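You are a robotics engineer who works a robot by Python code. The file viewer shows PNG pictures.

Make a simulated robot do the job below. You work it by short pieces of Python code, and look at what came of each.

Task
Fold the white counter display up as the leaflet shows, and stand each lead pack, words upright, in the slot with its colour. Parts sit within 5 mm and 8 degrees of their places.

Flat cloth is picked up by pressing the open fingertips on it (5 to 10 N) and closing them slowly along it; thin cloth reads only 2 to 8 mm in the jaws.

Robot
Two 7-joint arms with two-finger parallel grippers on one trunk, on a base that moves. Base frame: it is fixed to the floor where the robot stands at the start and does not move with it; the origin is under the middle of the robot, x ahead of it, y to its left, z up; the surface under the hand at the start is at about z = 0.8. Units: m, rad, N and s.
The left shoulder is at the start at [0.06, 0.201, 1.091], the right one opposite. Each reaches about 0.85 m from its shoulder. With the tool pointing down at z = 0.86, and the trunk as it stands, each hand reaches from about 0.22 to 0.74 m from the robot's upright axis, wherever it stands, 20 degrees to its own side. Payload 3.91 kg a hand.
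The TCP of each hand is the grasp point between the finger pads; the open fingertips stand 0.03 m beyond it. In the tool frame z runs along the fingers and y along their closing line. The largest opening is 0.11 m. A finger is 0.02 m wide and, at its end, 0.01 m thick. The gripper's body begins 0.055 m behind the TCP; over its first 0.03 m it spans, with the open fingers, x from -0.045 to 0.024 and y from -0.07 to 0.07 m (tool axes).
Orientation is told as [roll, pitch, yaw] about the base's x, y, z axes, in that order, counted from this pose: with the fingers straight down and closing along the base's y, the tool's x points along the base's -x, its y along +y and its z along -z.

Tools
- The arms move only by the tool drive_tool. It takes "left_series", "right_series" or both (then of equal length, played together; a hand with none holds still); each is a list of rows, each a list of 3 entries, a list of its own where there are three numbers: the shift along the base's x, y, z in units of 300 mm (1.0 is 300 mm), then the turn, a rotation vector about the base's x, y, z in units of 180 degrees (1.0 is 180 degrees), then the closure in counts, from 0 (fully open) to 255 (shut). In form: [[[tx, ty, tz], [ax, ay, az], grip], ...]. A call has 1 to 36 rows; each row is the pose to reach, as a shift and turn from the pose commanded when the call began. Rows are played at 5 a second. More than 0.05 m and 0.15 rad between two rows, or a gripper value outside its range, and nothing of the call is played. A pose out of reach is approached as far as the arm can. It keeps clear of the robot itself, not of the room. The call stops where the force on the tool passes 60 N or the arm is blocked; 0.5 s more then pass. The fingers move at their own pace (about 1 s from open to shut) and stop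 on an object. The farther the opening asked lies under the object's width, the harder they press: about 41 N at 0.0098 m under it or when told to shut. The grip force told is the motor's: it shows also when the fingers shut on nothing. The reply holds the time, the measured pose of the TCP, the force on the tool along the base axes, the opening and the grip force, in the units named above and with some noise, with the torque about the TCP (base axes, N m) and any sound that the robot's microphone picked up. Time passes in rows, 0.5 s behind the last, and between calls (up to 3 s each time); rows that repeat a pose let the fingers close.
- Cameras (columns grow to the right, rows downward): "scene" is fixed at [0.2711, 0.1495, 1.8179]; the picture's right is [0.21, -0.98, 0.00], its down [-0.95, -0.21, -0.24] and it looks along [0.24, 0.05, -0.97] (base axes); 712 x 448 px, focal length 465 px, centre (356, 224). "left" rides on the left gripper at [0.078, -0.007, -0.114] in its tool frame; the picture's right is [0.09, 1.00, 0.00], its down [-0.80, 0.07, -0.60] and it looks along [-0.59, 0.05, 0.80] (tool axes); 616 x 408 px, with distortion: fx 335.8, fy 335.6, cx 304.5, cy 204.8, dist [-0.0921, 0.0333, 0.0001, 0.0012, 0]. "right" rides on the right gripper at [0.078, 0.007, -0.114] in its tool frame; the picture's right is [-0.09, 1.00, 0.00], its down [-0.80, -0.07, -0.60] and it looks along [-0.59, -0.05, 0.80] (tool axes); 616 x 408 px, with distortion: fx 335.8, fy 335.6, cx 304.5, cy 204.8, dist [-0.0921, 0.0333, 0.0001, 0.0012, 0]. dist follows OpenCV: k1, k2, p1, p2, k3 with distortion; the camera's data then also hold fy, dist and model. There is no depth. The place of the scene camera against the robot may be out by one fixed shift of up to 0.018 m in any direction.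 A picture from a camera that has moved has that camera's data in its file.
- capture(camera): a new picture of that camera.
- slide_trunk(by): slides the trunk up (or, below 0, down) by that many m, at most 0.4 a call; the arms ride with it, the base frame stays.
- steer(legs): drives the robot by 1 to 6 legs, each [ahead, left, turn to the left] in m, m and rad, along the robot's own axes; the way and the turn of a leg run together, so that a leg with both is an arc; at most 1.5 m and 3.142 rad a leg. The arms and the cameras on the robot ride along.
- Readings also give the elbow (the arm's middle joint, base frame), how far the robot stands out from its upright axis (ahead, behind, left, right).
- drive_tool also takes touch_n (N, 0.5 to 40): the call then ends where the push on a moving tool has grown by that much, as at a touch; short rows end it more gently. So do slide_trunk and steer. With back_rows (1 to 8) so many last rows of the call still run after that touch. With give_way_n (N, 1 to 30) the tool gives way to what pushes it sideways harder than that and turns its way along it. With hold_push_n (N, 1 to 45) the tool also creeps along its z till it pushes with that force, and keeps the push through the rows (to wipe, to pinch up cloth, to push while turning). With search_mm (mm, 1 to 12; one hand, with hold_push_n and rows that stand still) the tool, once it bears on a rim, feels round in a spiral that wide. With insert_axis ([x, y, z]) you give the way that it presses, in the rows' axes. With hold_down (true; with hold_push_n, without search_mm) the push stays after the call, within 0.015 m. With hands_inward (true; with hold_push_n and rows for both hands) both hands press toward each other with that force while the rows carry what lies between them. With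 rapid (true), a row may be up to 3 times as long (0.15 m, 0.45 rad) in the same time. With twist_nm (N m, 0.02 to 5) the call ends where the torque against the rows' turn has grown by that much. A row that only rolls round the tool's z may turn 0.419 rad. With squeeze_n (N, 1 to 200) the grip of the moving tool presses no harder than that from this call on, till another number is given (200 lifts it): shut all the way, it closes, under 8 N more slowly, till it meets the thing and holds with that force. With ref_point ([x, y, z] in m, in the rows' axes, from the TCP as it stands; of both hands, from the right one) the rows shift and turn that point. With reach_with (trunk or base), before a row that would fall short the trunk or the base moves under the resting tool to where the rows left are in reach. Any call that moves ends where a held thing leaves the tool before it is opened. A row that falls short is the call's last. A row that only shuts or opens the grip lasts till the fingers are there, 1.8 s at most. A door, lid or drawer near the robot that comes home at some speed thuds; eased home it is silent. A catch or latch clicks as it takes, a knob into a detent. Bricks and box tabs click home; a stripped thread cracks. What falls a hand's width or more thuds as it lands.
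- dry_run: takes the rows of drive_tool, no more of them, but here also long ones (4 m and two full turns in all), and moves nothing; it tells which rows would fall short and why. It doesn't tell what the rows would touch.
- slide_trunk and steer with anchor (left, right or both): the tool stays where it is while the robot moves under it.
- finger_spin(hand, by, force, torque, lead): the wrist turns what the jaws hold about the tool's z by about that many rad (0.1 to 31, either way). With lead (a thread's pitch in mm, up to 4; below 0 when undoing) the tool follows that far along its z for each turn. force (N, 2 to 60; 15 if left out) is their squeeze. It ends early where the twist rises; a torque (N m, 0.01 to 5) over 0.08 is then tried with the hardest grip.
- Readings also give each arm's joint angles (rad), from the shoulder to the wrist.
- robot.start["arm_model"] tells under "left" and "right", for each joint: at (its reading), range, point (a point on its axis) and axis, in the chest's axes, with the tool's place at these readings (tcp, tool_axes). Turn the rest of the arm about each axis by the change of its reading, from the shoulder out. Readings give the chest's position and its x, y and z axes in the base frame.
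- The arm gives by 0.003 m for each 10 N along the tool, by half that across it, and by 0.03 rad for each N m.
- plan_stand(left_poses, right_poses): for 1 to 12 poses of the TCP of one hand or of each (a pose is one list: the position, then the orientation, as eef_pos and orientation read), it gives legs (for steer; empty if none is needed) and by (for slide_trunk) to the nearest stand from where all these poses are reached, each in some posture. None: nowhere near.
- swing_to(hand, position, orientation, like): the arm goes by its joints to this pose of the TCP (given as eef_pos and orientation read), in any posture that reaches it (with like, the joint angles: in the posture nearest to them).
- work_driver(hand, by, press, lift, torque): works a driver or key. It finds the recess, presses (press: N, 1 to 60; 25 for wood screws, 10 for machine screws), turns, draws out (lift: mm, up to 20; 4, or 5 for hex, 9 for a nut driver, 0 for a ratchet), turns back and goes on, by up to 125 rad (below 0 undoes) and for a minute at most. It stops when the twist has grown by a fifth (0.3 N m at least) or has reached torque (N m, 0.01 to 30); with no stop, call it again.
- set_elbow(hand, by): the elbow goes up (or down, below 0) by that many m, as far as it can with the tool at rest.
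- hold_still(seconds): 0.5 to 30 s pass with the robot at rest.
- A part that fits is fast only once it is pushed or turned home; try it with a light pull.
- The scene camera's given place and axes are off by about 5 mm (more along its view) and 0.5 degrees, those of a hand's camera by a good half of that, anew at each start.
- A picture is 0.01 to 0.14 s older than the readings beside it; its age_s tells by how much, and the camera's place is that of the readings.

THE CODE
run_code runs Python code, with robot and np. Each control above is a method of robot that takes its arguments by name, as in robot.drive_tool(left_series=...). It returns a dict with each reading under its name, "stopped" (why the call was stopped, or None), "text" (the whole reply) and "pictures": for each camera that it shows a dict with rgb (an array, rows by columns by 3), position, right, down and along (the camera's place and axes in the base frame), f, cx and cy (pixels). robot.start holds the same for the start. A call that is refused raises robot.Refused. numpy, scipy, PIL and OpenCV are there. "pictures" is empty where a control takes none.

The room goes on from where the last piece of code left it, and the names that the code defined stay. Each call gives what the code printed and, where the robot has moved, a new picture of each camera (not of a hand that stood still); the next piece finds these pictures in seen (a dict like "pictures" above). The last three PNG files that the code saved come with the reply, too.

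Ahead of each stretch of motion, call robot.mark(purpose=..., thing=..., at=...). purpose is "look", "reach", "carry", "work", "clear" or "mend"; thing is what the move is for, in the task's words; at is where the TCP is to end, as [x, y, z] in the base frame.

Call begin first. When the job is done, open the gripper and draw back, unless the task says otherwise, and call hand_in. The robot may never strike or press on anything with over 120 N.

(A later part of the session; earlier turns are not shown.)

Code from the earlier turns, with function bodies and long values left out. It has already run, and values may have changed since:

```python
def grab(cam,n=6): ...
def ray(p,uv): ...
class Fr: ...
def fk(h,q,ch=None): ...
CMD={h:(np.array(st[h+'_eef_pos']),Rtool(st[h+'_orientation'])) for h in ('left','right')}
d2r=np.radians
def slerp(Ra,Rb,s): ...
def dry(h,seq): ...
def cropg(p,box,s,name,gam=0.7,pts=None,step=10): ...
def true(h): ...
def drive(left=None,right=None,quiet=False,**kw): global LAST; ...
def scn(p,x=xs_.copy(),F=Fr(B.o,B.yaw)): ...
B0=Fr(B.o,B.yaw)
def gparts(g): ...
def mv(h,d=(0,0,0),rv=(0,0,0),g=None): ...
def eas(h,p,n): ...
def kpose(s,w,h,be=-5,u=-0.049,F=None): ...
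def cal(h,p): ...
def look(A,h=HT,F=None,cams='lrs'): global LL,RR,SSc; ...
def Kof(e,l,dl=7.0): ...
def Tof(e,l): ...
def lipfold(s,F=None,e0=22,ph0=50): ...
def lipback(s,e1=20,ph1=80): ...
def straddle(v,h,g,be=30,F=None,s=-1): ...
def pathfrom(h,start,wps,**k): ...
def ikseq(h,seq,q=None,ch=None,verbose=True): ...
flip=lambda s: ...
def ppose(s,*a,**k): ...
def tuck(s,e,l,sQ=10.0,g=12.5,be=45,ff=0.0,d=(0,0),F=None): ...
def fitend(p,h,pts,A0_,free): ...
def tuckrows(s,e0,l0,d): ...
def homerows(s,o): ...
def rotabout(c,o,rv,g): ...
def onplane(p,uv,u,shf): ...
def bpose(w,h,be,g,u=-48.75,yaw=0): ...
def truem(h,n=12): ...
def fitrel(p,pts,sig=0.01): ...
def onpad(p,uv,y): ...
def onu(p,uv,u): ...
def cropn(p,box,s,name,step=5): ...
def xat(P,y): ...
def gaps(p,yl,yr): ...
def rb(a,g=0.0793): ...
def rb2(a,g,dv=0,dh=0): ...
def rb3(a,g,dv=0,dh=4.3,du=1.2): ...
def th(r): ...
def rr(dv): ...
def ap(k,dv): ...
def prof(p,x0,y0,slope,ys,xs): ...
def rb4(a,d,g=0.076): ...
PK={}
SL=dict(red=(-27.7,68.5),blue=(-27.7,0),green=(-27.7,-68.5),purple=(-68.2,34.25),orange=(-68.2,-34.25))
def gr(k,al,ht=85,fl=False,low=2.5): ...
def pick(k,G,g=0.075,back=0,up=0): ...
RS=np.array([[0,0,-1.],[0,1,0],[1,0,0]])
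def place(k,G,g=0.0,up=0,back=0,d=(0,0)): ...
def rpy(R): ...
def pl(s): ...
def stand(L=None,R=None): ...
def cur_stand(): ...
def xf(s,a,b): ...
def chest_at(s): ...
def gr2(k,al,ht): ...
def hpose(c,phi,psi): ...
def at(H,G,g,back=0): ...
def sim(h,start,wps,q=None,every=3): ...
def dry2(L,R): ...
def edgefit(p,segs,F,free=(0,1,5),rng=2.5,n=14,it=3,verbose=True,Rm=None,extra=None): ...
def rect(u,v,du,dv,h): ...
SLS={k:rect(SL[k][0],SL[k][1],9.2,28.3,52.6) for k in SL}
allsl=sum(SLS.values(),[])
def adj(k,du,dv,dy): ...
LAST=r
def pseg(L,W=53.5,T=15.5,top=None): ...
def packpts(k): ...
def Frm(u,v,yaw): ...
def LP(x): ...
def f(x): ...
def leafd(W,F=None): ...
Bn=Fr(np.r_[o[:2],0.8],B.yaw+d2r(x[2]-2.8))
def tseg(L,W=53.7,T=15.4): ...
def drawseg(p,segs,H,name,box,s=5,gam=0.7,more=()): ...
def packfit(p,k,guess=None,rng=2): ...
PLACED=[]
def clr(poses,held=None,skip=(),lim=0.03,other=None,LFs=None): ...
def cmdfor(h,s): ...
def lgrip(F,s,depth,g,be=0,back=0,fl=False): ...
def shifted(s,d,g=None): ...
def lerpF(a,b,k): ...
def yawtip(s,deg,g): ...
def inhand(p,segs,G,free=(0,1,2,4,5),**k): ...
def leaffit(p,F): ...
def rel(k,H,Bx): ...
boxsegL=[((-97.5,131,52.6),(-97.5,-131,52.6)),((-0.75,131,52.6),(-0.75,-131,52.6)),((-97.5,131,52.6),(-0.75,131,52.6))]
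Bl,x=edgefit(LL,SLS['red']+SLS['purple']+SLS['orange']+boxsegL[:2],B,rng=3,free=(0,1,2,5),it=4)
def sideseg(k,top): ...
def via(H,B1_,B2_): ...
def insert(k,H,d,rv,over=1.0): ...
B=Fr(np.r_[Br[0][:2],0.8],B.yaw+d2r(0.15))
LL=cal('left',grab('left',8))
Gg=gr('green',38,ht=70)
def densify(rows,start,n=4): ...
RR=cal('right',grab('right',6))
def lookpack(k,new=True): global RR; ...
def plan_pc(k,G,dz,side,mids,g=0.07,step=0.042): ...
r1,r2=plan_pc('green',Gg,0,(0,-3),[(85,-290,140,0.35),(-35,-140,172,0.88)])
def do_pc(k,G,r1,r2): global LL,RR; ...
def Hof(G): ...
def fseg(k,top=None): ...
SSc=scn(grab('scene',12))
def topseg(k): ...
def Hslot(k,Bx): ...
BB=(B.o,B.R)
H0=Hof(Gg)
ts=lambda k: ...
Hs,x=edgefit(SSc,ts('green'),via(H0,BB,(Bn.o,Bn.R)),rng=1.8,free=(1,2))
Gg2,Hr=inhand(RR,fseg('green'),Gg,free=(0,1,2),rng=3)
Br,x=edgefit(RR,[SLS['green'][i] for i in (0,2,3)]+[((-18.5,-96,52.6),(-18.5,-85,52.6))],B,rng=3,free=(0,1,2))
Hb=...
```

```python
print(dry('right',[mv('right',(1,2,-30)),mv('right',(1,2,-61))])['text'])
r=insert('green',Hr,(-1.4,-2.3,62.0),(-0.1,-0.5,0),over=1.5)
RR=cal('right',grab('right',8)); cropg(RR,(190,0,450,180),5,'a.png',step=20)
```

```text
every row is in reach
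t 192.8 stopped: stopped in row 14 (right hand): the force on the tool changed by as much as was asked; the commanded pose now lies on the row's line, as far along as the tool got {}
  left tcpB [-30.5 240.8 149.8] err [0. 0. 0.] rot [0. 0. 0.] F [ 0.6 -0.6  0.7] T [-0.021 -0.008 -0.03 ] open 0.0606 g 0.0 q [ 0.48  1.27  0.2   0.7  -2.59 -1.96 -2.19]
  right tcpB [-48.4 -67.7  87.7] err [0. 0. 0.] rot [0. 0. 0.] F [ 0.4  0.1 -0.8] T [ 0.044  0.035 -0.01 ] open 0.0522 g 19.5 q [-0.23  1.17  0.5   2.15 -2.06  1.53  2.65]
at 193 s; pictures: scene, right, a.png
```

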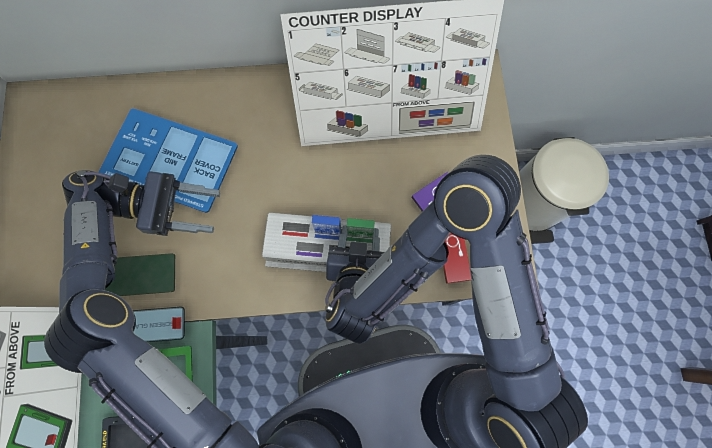

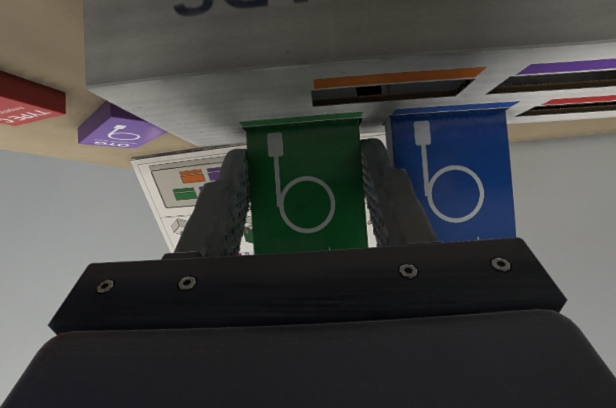

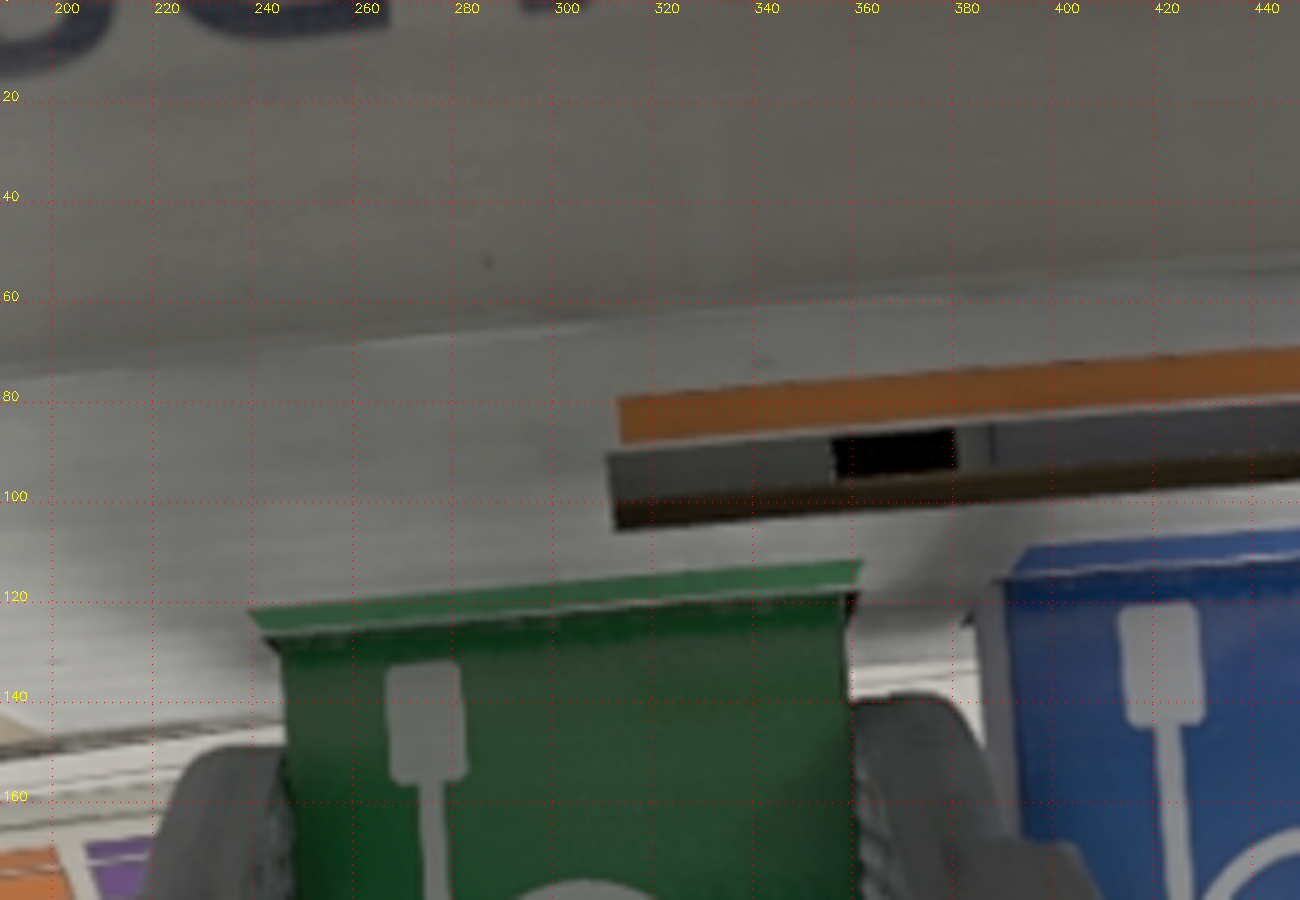

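```python
PLACED.append('green')
SSc=scn(grab('scene',10)); LL=cal('left',grab('left',6))
edgefit(SSc,SLS['red']+SLS['purple'],Bn,rng=1.8)
Bl2,x=edgefit(LL,SLS['red']+SLS['purple']+boxsegL[:2],Bl,rng=3,free=(0,1,5),it=4)
def simq(rows,q=None):
    qs=ikseq('right',rows,q,verbose=False); P=fk('right',qs[-1])[2]; Pl=fk('left',LAST['left_joint angles'])[2]
    seg=np.linspace(P[3],P[5],20); dmin=np.linalg.norm(seg[:,None]-np.linspace(Pl[1],Pl[3],20)[None],axis=2).min()
    print('   q',qs[-1].round(2),'elbow',P[3].round(2),'wrist',P[5].round(2),'to left arm',round(dmin,3)); return qs[-1]
q=np.array([-1.63,1.32,-1.02,2.19,-1.03,0.1,2.37]); simq([place('green',Gg,up=0.06)],q); simq([place('green',Gg,up=u) for u in (0.06,0.04,0.02,0)],q)
for al in (38,45,50):
    print(al); q=None; last=(*CMD['right'],0.057)
    for k in ('red','orange','purple'):
        G=gr(k,al,ht=74); bk=(last[0]-0.04*last[1][:,2],last[1],0.057)
        q=simq(pathfrom('right',last,[bk,pick(k,G,up=0.05),pick(k,G)],step=0.03),q)
        q=simq(pathfrom('right',pick(k,G),[pick(k,G,up=0.05),place(k,G,up=0.07),place(k,G)],step=0.03),q); last=place(k,G)
        clr([pick(k,G,g=0.07)],skip=(),lim=0.025)
```

```text
fit [ 0.24 -0.51 -0.04] n 112 / 112 med res 0.2
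fit [0.5  0.18 0.14] n 139 / 140 med res 0.1
   q [-1.62  1.31 -1.01  2.18 -1.01  0.12  2.34] elbow [0.08 0.11 1.29] wrist [0.3  0.16 1.07] to left arm 0.2
   q [-1.65  1.6  -1.    2.15 -0.83 -0.06  2.38] elbow [0.05 0.14 1.2 ] wrist [0.3  0.16 1.01] to left arm 0.126
38
   q [ 0.62  1.1   0.65  1.57 -0.8   1.46  0.65] elbow [ 0.54 -0.21  1.17] wrist [0.64 0.02 0.99] to left arm 0.634
   q [-0.67  1.24  0.25  1.67 -1.72  1.26  2.47] elbow [0.37 0.12 1.26] wrist [0.29 0.29 1.02] to left arm 0.205
clr(1): {'fing/table': (2.2, 0), 'fing/red': (8.3, 0)}
   q [ 0.89  0.92  0.48  1.55 -0.57  1.33  0.54] elbow [ 0.49 -0.29  1.21] wrist [ 0.67 -0.16  0.99] to left arm 0.7
   q [-0.64  1.13  0.27  2.08 -1.81  1.32  2.77] elbow [0.38 0.09 1.29] wrist [0.26 0.19 1.02] to left arm 0.227
clr(1): {'fing/table': (2.2, 0), 'fing/orange': (8.3, 0)}
   q [ 0.79  1.15  0.69  1.22 -0.45  1.25  1.15] elbow [ 0.53 -0.25  1.15] wrist [ 0.74 -0.08  0.99] to left arm 0.693
   q [-0.79  1.19  0.18  1.84 -1.66  1.22  2.62] elbow [0.34 0.12 1.28] wrist [0.25 0.25 1.02] to left arm 0.192
clr(1): {'fing/table': (2.2, 0), 'fing/purple': (8.3, 0)}
45
   q [ 0.58  1.16  0.61  1.46 -0.73  1.58  0.6 ] elbow [ 0.54 -0.19  1.16] wrist [0.66 0.03 0.98] to left arm 0.647
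   q [-0.66  1.18  0.23  1.66 -1.61  1.13  2.36] elbow [0.37 0.1  1.28] wrist [0.3  0.3  1.04] to left arm 0.21
clr(1): {'fing/table': (2.1, 0), 'fing/red': (8.3, 0), 'body/purple': (22.4, 0)}
   q [ 0.86  0.98  0.44  1.44 -0.51  1.46  0.49] elbow [ 0.51 -0.28  1.19] wrist [ 0.69 -0.16  0.98] to left arm 0.7
   q [-0.63  1.05  0.24  2.08 -1.73  1.16  2.67] elbow [0.38 0.07 1.31] wrist [0.27 0.19 1.04] to left arm 0.235
clr(1): {'fing/table': (2.1, 0), 'fing/orange': (8.3, 0)}
   q [ 0.79  1.2   0.67  1.12 -0.34  1.35  1.06] elbow [ 0.53 -0.25  1.13] wrist [ 0.76 -0.1   0.98] to left arm 0.692
   q [-0.78  1.12  0.16  1.84 -1.57  1.09  2.52] elbow [0.34 0.1  1.3 ] wrist [0.27 0.26 1.04] to left arm 0.197
clr(1): {'fing/table': (2.1, 0), 'fing/purple': (8.3, 0)}
50
   q [ 0.56  1.21  0.58  1.38 -0.69  1.66  0.56] elbow [ 0.55 -0.18  1.15] wrist [0.67 0.04 0.96] to left arm 0.651
   q [-0.66  1.15  0.2   1.65 -1.5   1.05  2.27] elbow [0.37 0.1  1.29] wrist [0.32 0.3  1.05] to left arm 0.216
clr(1): {'fing/table': (2.1, 0), 'fing/red': (8.3, 0), 'body/purple': (14.8, 0)}
   q [ 0.83  1.03  0.4   1.36 -0.46  1.55  0.45] elbow [ 0.51 -0.27  1.18] wrist [ 0.71 -0.16  0.96] to left arm 0.697
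   q [-0.64  0.99  0.2   2.07 -1.65  1.03  2.58] elbow [0.38 0.06 1.32] wrist [0.29 0.19 1.05] to left arm 0.243
clr(1): {'fing/table': (2.1, 0), 'fing/orange': (8.3, 0)}
   q [ 0.78  1.23  0.64  1.05 -0.26  1.42  1.  ] elbow [ 0.54 -0.25  1.12] wrist [ 0.77 -0.11  0.96] to left arm 0.691
   q [-0.78  1.08  0.13  1.83 -1.47  0.99  2.42] elbow [0.34 0.09 1.31] wrist [0.28 0.26 1.05] to left arm 0.204
clr(1): {'fing/table': (2.1, 0), 'fing/purple': (8.3, 0)}
at 193 s; pictures: none, as the robot has not moved
```

```python
def plan_go(k,G,g0,back,mids,hov=(0.035,0.02)):
    cr=CMD['right']; o1=(cr[0],cr[1],g0); bk=lambda d,g=g0:(cr[0]-d*cr[1][:,2],cr[1],g)
    hv=pick(k,G,g=0.07,up=hov[0],back=hov[1])
    wp=[bk(back)]+[(B.w(np.array(m[:3])/1000),slerp(cr[1],hv[1],m[3]),0.07) for m in mids]+[hv]
    rows=[o1,bk(0.007)]+pathfrom('right',bk(0.007),wp,step=0.042,rad=0.015)
    D_=densify(rows,o1); clr(D_); clr(D_[16:])
    fut=[pick(k,G),pick(k,G,up=0.05),place(k,G,up=0.06),place(k,G)]
    print(len(rows),dry('right',rows+fut)['text'],(B.l(hv[0])*1000).round(0)); return rows
Gr=gr('red',42,ht=73,low=3.2)
rows=plan_go('red',Gr,0.058,0.055,[(-85,-170,115,0.25)])
```

```text
clr(68): {'fing/box': (8.3, 0), 'fing/green': (1.4, 0), 'fing/blue': (1.9, 0)}
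clr(52): {'fing/green': (24.0, 0), 'fing/blue': (26.5, 0), 'fing/box': (24.7, 17)}
17 every row is in reach [  -2. -264.   82.]
at 193 s; pictures: scene
```

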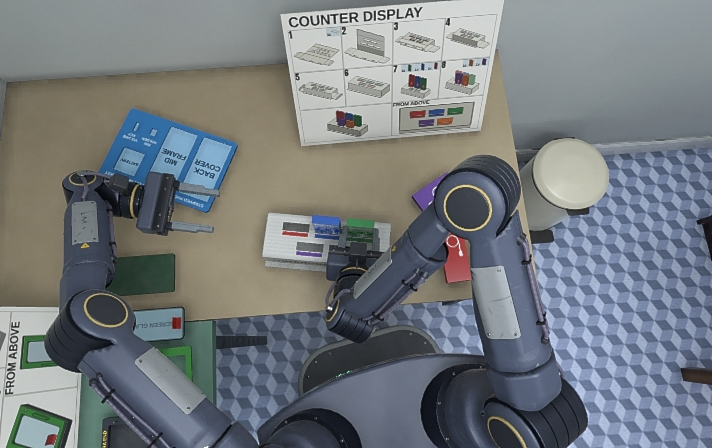

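```python
robot.mark(purpose='reach',thing='red lead pack',at=list(map(float,pick('red',Gr)[0])))
r=drive(right=rows)
H,x=lookpack('red')
def checkscene():
    global SSc,Bn
    SSc=scn(grab('scene',12))
    S=sum([SLS[k] for k in SL if k not in PLACED],[])+[((-110,-131,2.5),(-110,131,2.5)),((-0.75,100,52),(-0.75,131,52)),((-0.75,-100,52),(-0.75,-131,52))]
    (o,R),x=edgefit(SSc,S,Bn,rng=1.8); Bx=(o,R)
    more=[]
    for k in PLACED:
        Hb,_=edgefit(SSc,ts(k),Hslot(k,Bx),rng=1.5,free=(1,2),verbose=False); rel(k,Hb,Bx); more.append((topseg(k),Hb))
    drawseg(SSc,S,Bx,'b.png',(250,200,405,285),s=9,gam=1,more=more)
checkscene()
```

```text
t 197.3 stopped: None {}
  left tcpB [-30.3 240.1 150.2] err [ 0.2 -0.7  0.4] rot [0.001 0.    0.   ] F [-0.5  0.2  0.5] T [ 0.02  -0.002  0.01 ] open 0.0606 g 0.0 q [ 0.48  1.27  0.2   0.7  -2.59 -1.96 -2.19]
  right tcpB [  -3.9 -266.3   82.8] err [-1.8 -1.9  0.7] rot [-0.005  0.006  0.   ] F [0.1 0.2 0. ] T [-0.012 -0.019 -0.02 ] open 0.0696 g 0.1 q [ 0.63  1.08  0.76  1.5  -0.75  1.66  0.66]
fit [-5.92 -2.56 -3.83  0.24] n 42 / 42 med res 0.1
fit [ 0.69 -0.42 -0.27] n 208 / 210 med res 0.2
    blue foot vs slot (u,v) and height [0.43 1.14 2.5 ] tilt about u,v,h [0. 0. 0.]
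    green foot vs slot (u,v) and height [ 0.05 -0.67  2.5 ] tilt about u,v,h [0. 0. 0.]
at 197 s; pictures: scene, right, a.png, b.png
```

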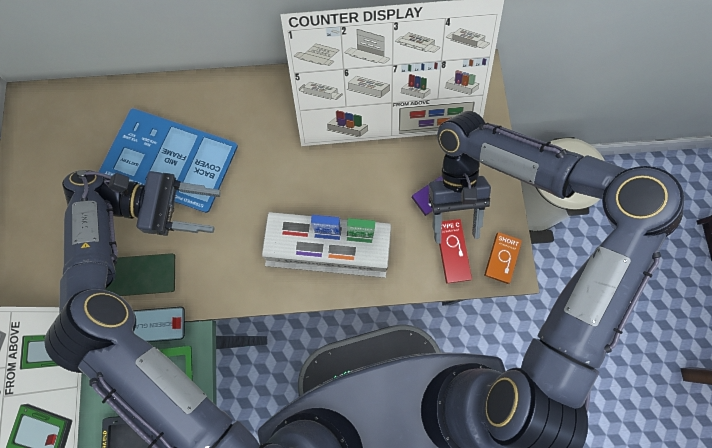

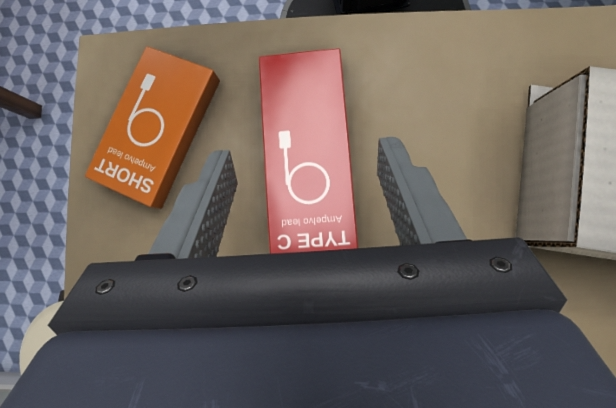

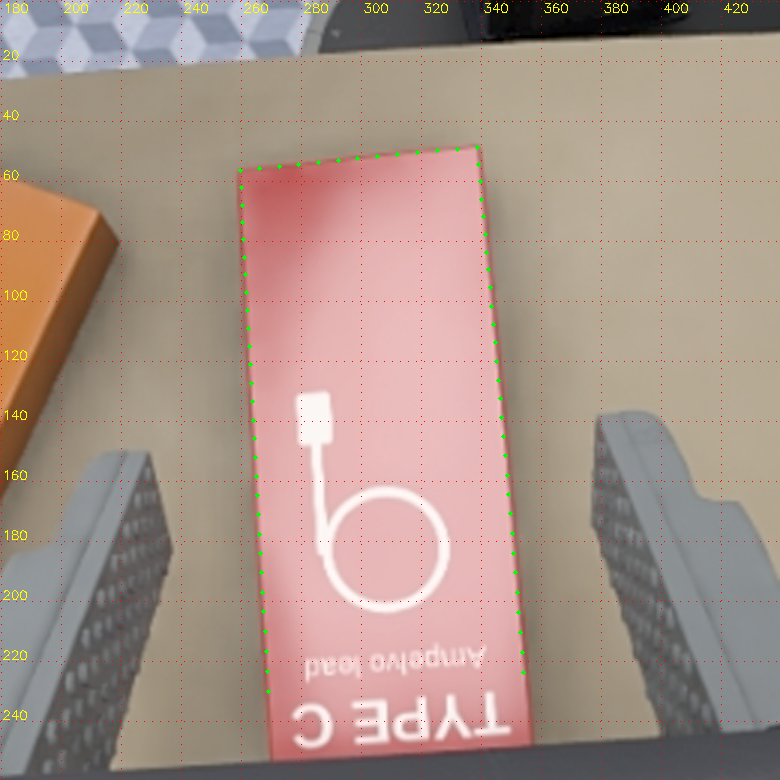

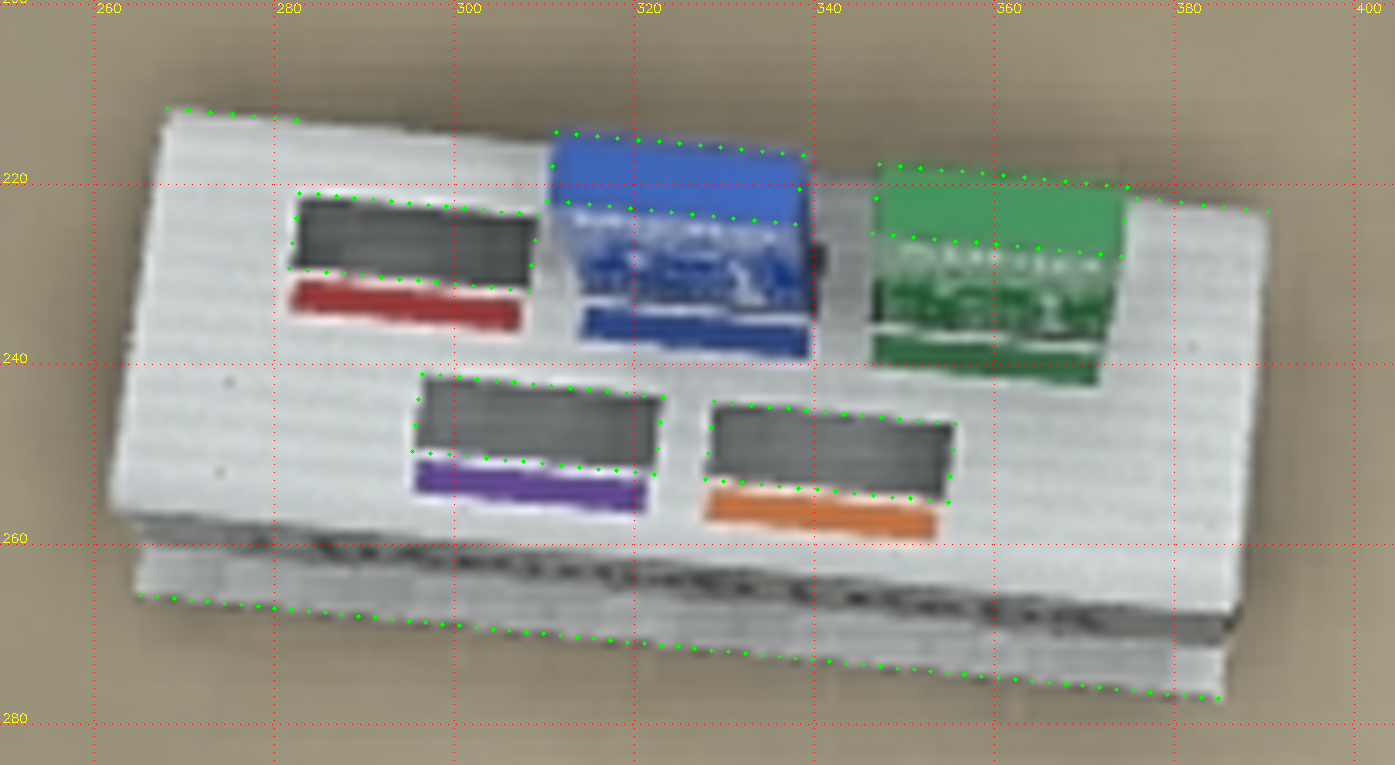

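```python
adj('red',x[0]+1,x[1],x[3])
r1,r2=plan_pc('red',Gr,0,(0,4),[(-75,-225,150,0.35),(-115,-110,178,0.8),(-108,62,172,1.0),(-70,75,162,1.0)])
D_=densify(r2,r1[-1]); clr(D_[10:-10],held=('red',Gr),lim=0.05,other=[(*true('left'),0.06)]); clr(D_[-10:],held=('red',Gr),lim=0.08,other=[(*true('left'),0.06)],skip=('box','table','green'))
simq(r1+r2+[place('red',Gr)])
```

```text
clr(16): {'fing/table': (1.9, 15), 'body/purple': (27.6, 15)}
clr(62): {'PACK/table': (39.7, 0), 'PACK/box': (9.9, 61), 'PACK/blue': (18.9, 61), 'fing/blue': (9.2, 61)}
5 18 every row is in reach [ -18. -269.   31.] [-52.  72. 153.]
clr(52): {'PACK/table': (39.7, 0), 'PACK/box': (25.7, 51), 'PACK/green': (47.8, 43), 'PACK/blue': (30.6, 51), 'fing/blue': (39.2, 51)}
clr(10): {'fing/blue': (9.2, 9), 'PACK/blue': (18.9, 9), 'body/blue': (67.2, 9), 'body/otherhand': (79.0, 9)}
   q [-0.6   1.23  0.32  1.67 -1.71  1.25  2.41] elbow [0.39 0.11 1.26] wrist [0.29 0.29 1.03] to left arm 0.207
at 197 s; pictures: scene
```

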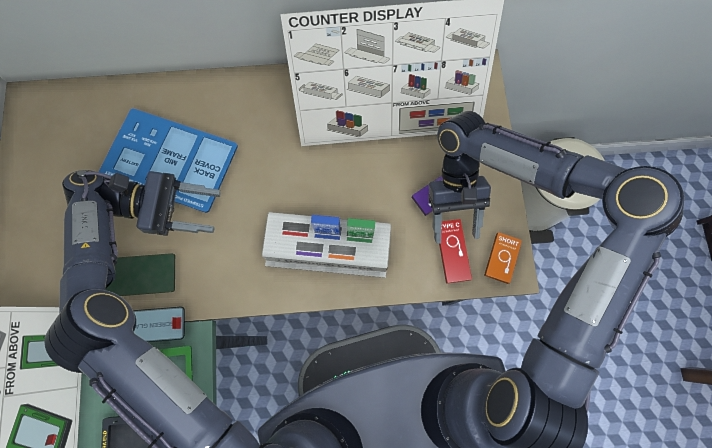

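```python
do_pc('red',Gr,r1,r2)
drawseg(RR,fseg('red'),Hof(Gr),'a.png',(120,0,470,150),s=4,more=((allsl,B),))
Bl,x=edgefit(LL,SLS['orange']+SLS['purple']+boxsegL[:2]+[SLS['red'][2]],Bl,rng=2.5,free=(0,1,5),it=4)
H0=Hof(Gr); print('nominal'); rel('red',H0,(B.o,B.R))
Hl,x=edgefit(LL,sideseg('red',-10),via(H0,(B.o,B.R),Bl),rng=3.5,free=(0,2,4)); rel('red',Hl,Bl)
drawseg(LL,sideseg('red',60),Hl,'b.png',(240,0,390,190),s=5,more=((allsl+boxsegL,Bl),))
```

```text
t 200.5 stopped: None {}
  left tcpB [-30.2 240.  150.1] err [ 0.3 -0.8  0.3] rot [0.001 0.    0.   ] F [ 0.3 -0.2 -0.1] T [-0.011 -0.009  0.02 ] open 0.0606 g 0.0 q [ 0.48  1.27  0.2   0.7  -2.59 -1.96 -2.19]
  right tcpB [ -19.1 -268.2   32.2] err [-1.3  0.7  0.7] rot [-0.003  0.007 -0.002] F [ 0.9 -0.1  1.2] T [-0.043  0.146  0.01 ] open 0.0524 g 18.8 q [ 0.66  1.16  0.71  1.54 -0.82  1.56  0.67]
t 205.0 stopped: None {}
  left tcpB [-30.6 240.9 149.9] err [-0.1  0.1  0.1] rot [ 0. -0.  0.] F [-0.1  0.2 -0.5] T [ 0.012  0.019 -0.06 ] open 0.0606 g 0.1 q [ 0.48  1.27  0.2   0.7  -2.59 -1.96 -2.19]
  right tcpB [-54.1  70.7 155.5] err [-1.9 -1.8  2.4] rot [-0.001  0.005 -0.   ] F [ 0.1 -0.  -0.2] T [ 0.008 -0.021 -0.01 ] open 0.0524 g 18.7 q [-0.5   1.14  0.55  1.68 -1.71  1.42  2.27]
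fit [ 0.6  -0.08 -0.09] n 146 / 154 med res 0.2
nominal
    red foot vs slot (u,v) and height [-2.35  2.12 64.78] tilt about u,v,h [-0.06  0.26 -0.01]
fit [0.18 0.56 0.97] n 39 / 42 med res 0.19
    red foot vs slot (u,v) and height [-4.04  2.12 64.98] tilt about u,v,h [-0.06  1.24 -0.01]
at 205 s; pictures: scene, right, a.png, b.png
```

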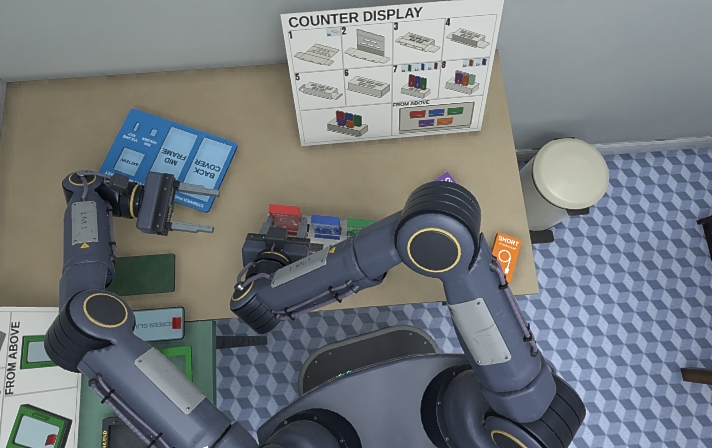

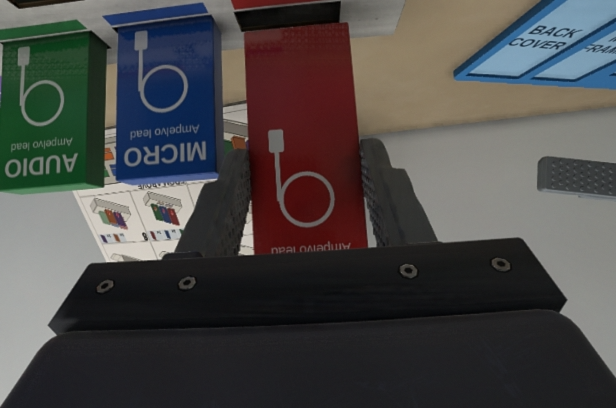

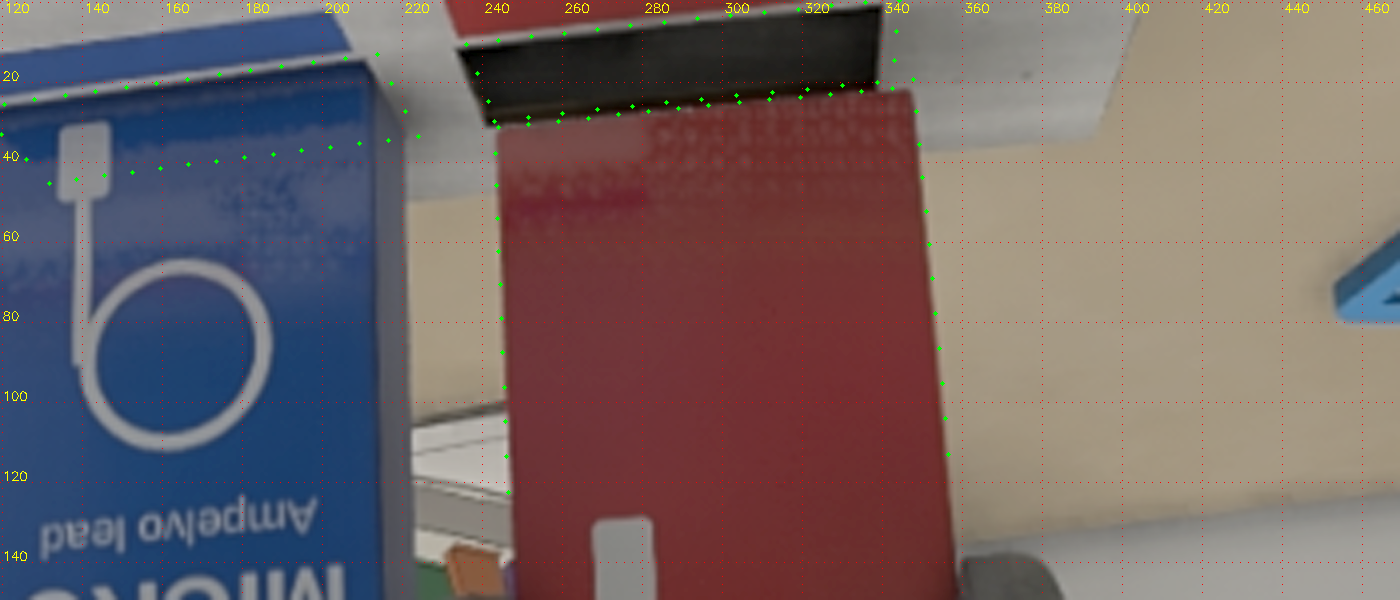

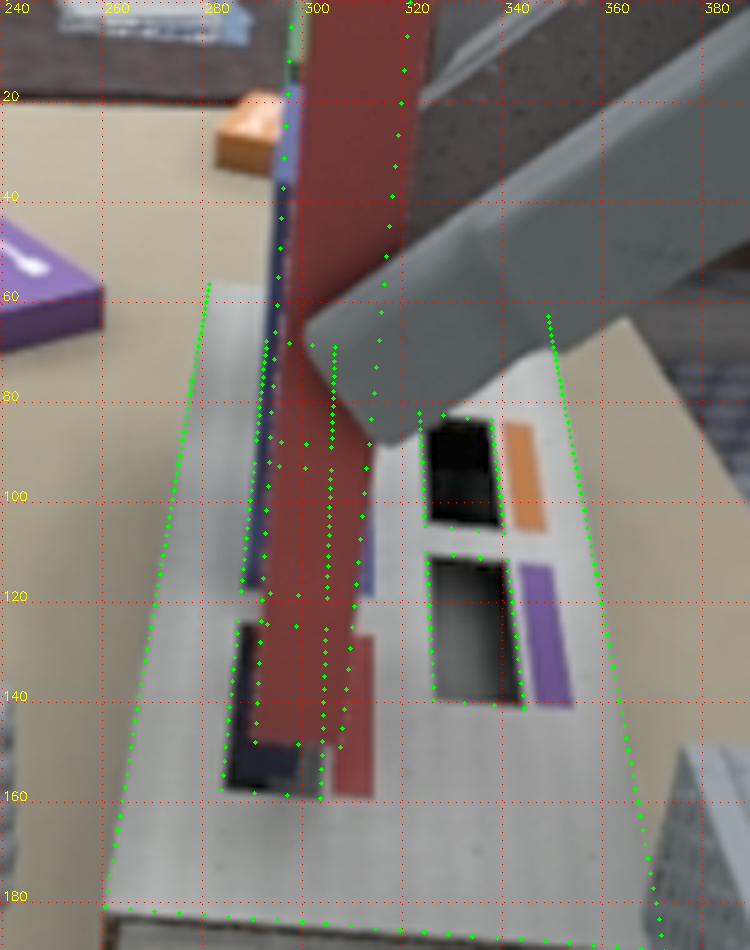

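```python
def onv(p,uv,v,Bx):
    o=Bx[1].T@(p['position']-Bx[0])*1000; d=Bx[1].T@np.ravel(ray(p,uv)); return o+d*(v-o[1])/d[1]
for uv in ((289.3,148),(306.3,149),(301.5,2),(326,2)): print(uv,onv(LL,uv,68.5+4+26.85,Bl).round(1))
for uv in ((284.5,157.8),(303.9,159.2)): print('slot',uv,onv(LL,uv,96.8,Bl).round(1))
Gr2,Hr=inhand(RR,fseg('red'),Gr,free=(0,1,2),rng=3)
Br,x=edgefit(RR,[SLS['red'][i] for i in (0,2,3)]+[((-0.75,131,52.6),(-35,131,52.6))],B,rng=4,free=(0,1,2)); rel('red',Hr,Br)
cropg(LL,(270,110,330,170),16,'b.png',step=5)
```

```text
(289.3, 148) [-22.9  99.4  66. ]
(306.3, 149) [-38.1  99.4  66.4]
(301.5, 2) [-23.7  99.3 185.3]
(326, 2) [-39.6  99.4 186.8]
slot (284.5, 157.8) [-19.1  96.8  52.4]
slot (303.9, 159.2) [-37.1  96.8  52.6]
fit [ 0.12 -0.06 -1.22] n 42 / 42 med res 0.1
fit [ 1.82 -2.   -1.01] n 52 / 56 med res 0.1
    red foot vs slot (u,v) and height [-2.94  4.06 65.9 ] tilt about u,v,h [-0.06  0.26 -0.01]
at 205 s; pictures: b.png
```

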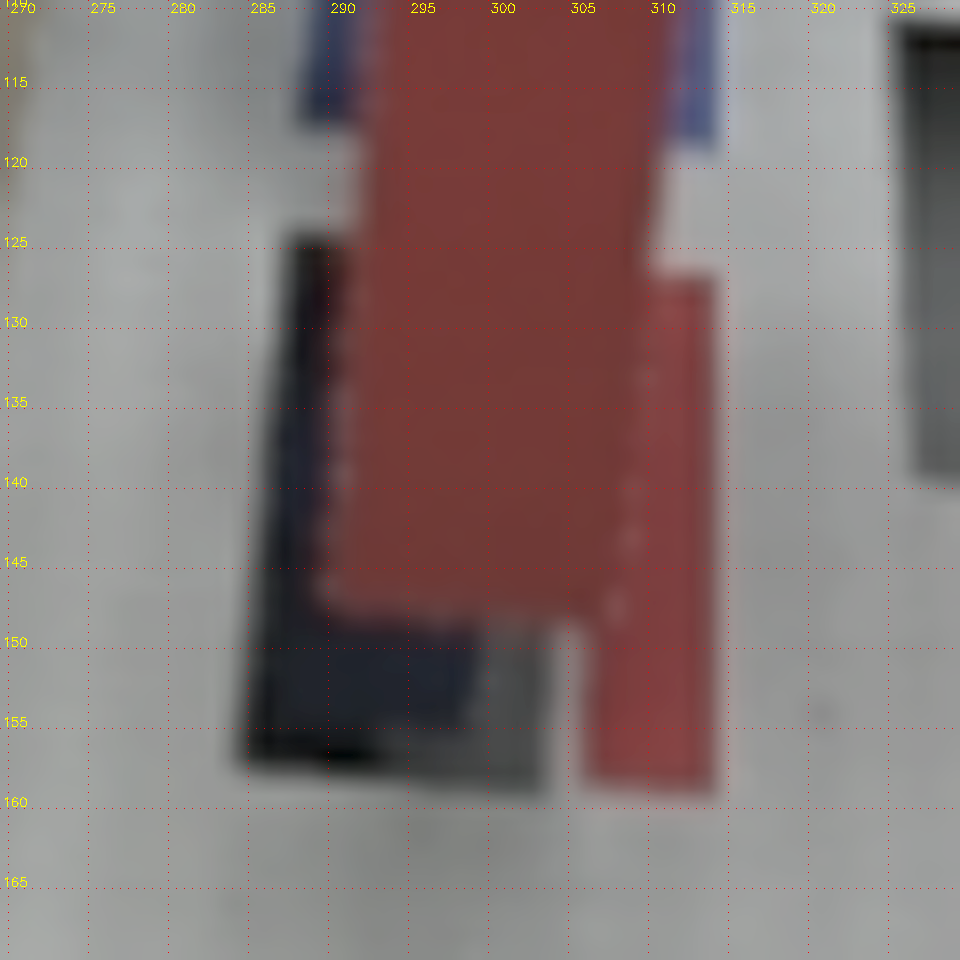

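```python
r=insert('red',Hr,(-3.1,3.8,66.0),(0,0.1,0),over=1.5)
RR=cal('right',grab('right',8)); cropg(RR,(150,20,410,200),5,'a.png',step=20)
LL=cal('left',grab('left',8)); cropg(LL,(240,0,390,200),5,'b.png',step=20)
```

```text
t 208.8 stopped: stopped in row 14 (right hand): the force on the tool changed by as much as was asked; the commanded pose now lies on the row's line, as far along as the tool got {}
  left tcpB [-30.6 240.9 149.8] err [0. 0. 0.] rot [0. 0. 0.] F [-0.8 -0.7  0.7] T [ 0.01  -0.001 -0.04 ] open 0.0606 g 0.2 q [ 0.48  1.27  0.2   0.7  -2.59 -1.96 -2.19]
  right tcpB [-49.7  67.4  91.1] err [0. 0. 0.] rot [0. 0. 0.] F [ 0.3  0.1 -0.1] T [0.011 0.009 0.04 ] open 0.0524 g 19.0 q [-0.5   1.27  0.46  1.67 -1.81  1.37  2.39]
at 209 s; pictures: scene, right, a.png, b.png
```

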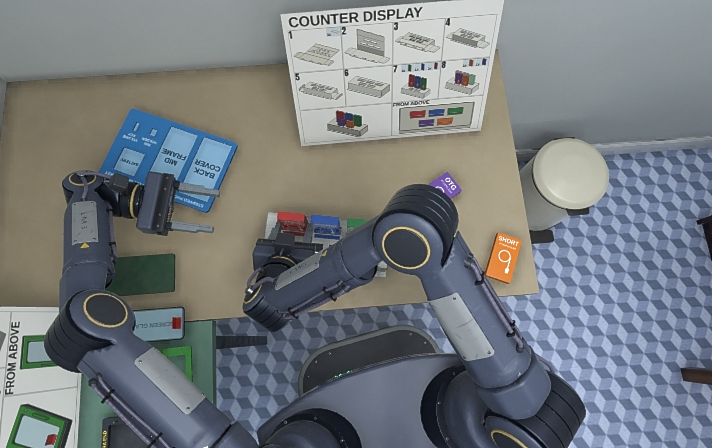

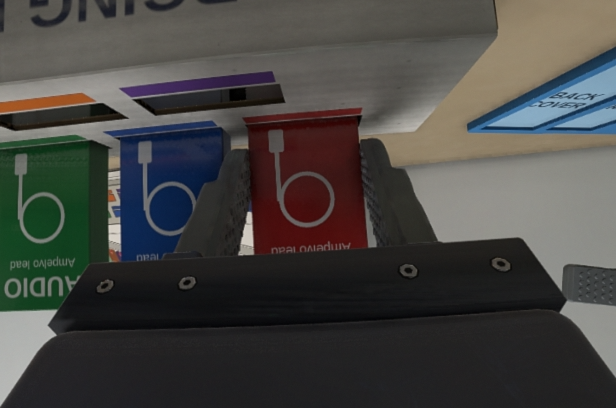

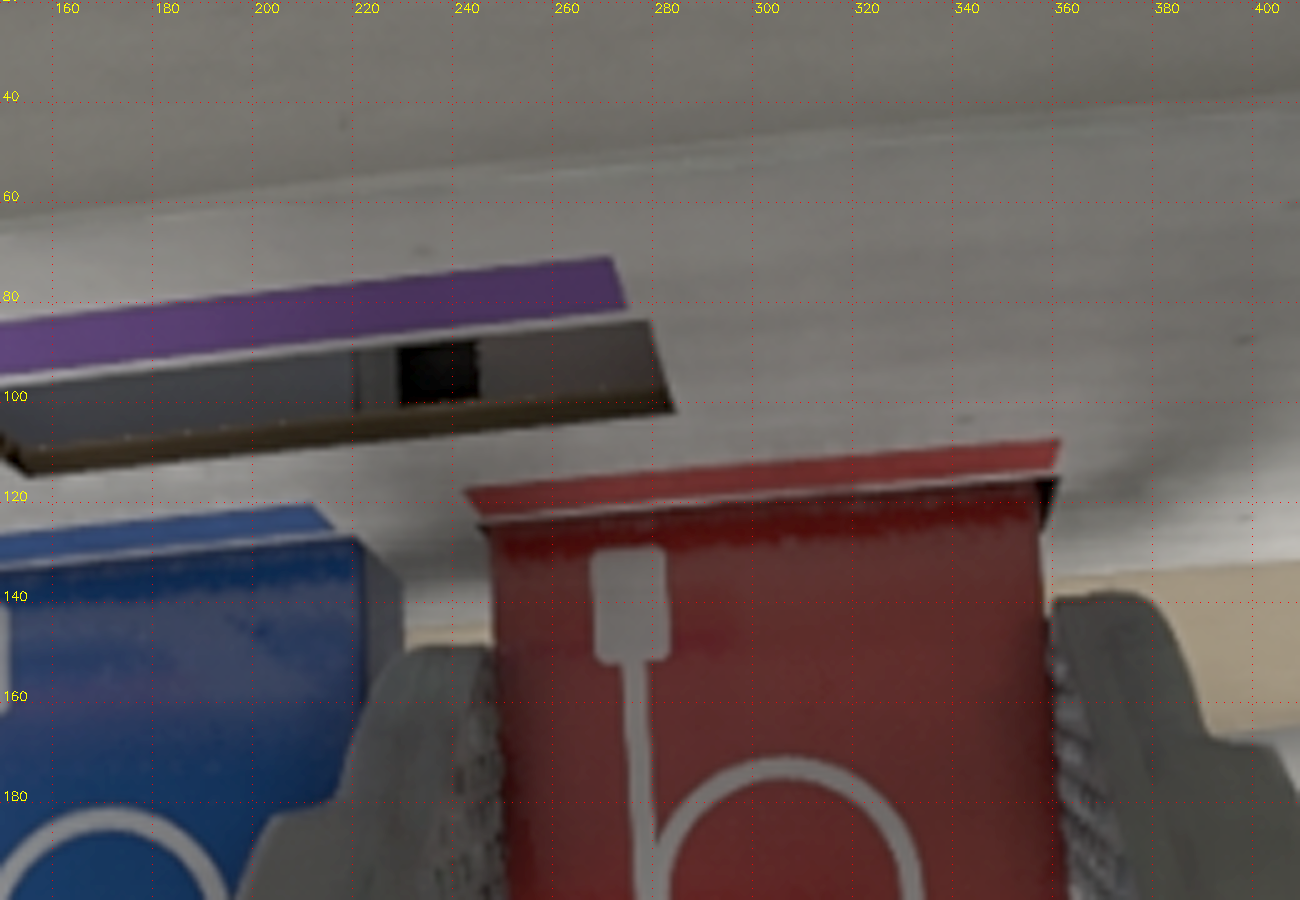

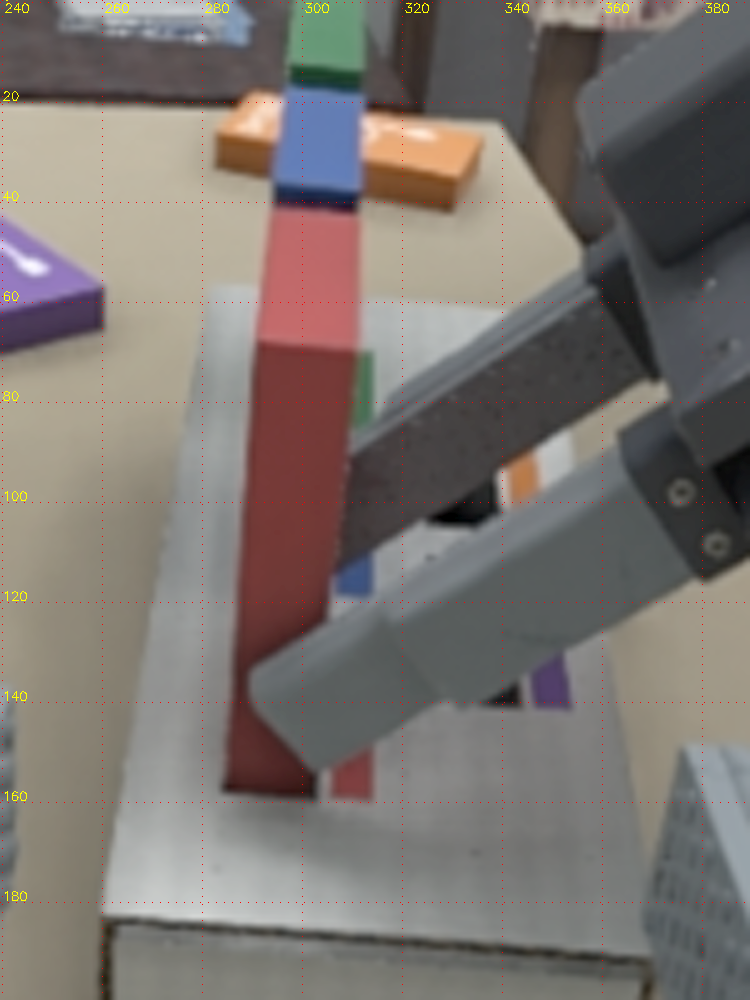

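```python
PLACED.append('red')
B=Fr(B.w([0.0012,-0.0012,0]),B.yaw-d2r(0.15))
for k in ('orange','purple'):
    F=PK[k][0]; PK[k]=(Fr(F.o+B0.R@[-0.0035,-0.002,0],F.yaw),PK[k][1]); adj(k,0,0,0)
Go=gr('orange',42,ht=73,low=3.2)
rows=plan_go('orange',Go,0.057,0.055,[(-98,-10,130,0.03),(-88,-190,118,0.3)])
d05=B.R@np.array([0,0.0005,0]); rows=[rows[0]]+[shifted(s,d05) for s in rows[1:3]]+rows[3:]
```

```text
clr(80): {'fing/box': (10.6, 0), 'fing/red': (1.6, 4), 'fing/blue': (3.1, 4), 'fing/green': (29.8, 36)}
clr(64): {'fing/red': (26.0, 0), 'fing/blue': (26.0, 0), 'fing/green': (29.8, 20)}
20 every row is in reach [   6. -397.   82.]
at 209 s; pictures: scene
```

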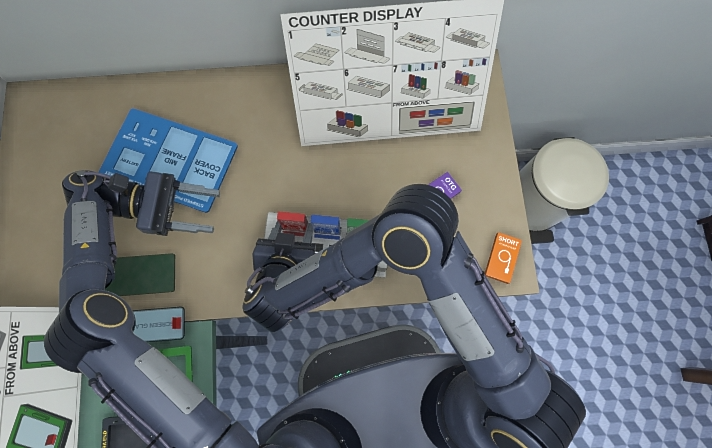

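```python
robot.mark(purpose='reach',thing='orange lead pack',at=list(map(float,pick('orange',Go)[0])))
r=drive(right=rows)
H,x=lookpack('orange'); xo=x
checkscene()
```

```text
t 213.4 stopped: None {}
  left tcpB [-31.4 239.8 150.9] err [ 1.  -2.2  1.1] rot [ 0.004 -0.001 -0.002] F [-0.5 -0.6  0.1] T [-0.031 -0.006 -0.02 ] open 0.0606 g 0.1 q [ 0.48  1.27  0.2   0.7  -2.59 -1.96 -2.19]
  right tcpB [   6.3 -399.2   81.2] err [-0.1 -2.2 -0.9] rot [-0.001  0.003 -0.002] F [ 0.1 -0.  -1.1] T [ 0.    0.   -0.01] open 0.0691 g 0.0 q [ 0.96  0.89  0.64  1.49 -0.57  1.55  0.57]
fit [-0.67  0.97 -3.52  0.16] n 42 / 42 med res 0.1
fit [ 0.91 -3.61 -0.62] n 154 / 154 med res 0.2
    blue foot vs slot (u,v) and height [ 0.49 -1.4   2.5 ] tilt about u,v,h [0. 0. 0.]
    green foot vs slot (u,v) and height [ 0.32 -1.09  2.5 ] tilt about u,v,h [0. 0. 0.]
    red foot vs slot (u,v) and height [-0.8  -0.52  2.5 ] tilt about u,v,h [0. 0. 0.]
at 213 s; pictures: scene, right, a.png, b.png
```

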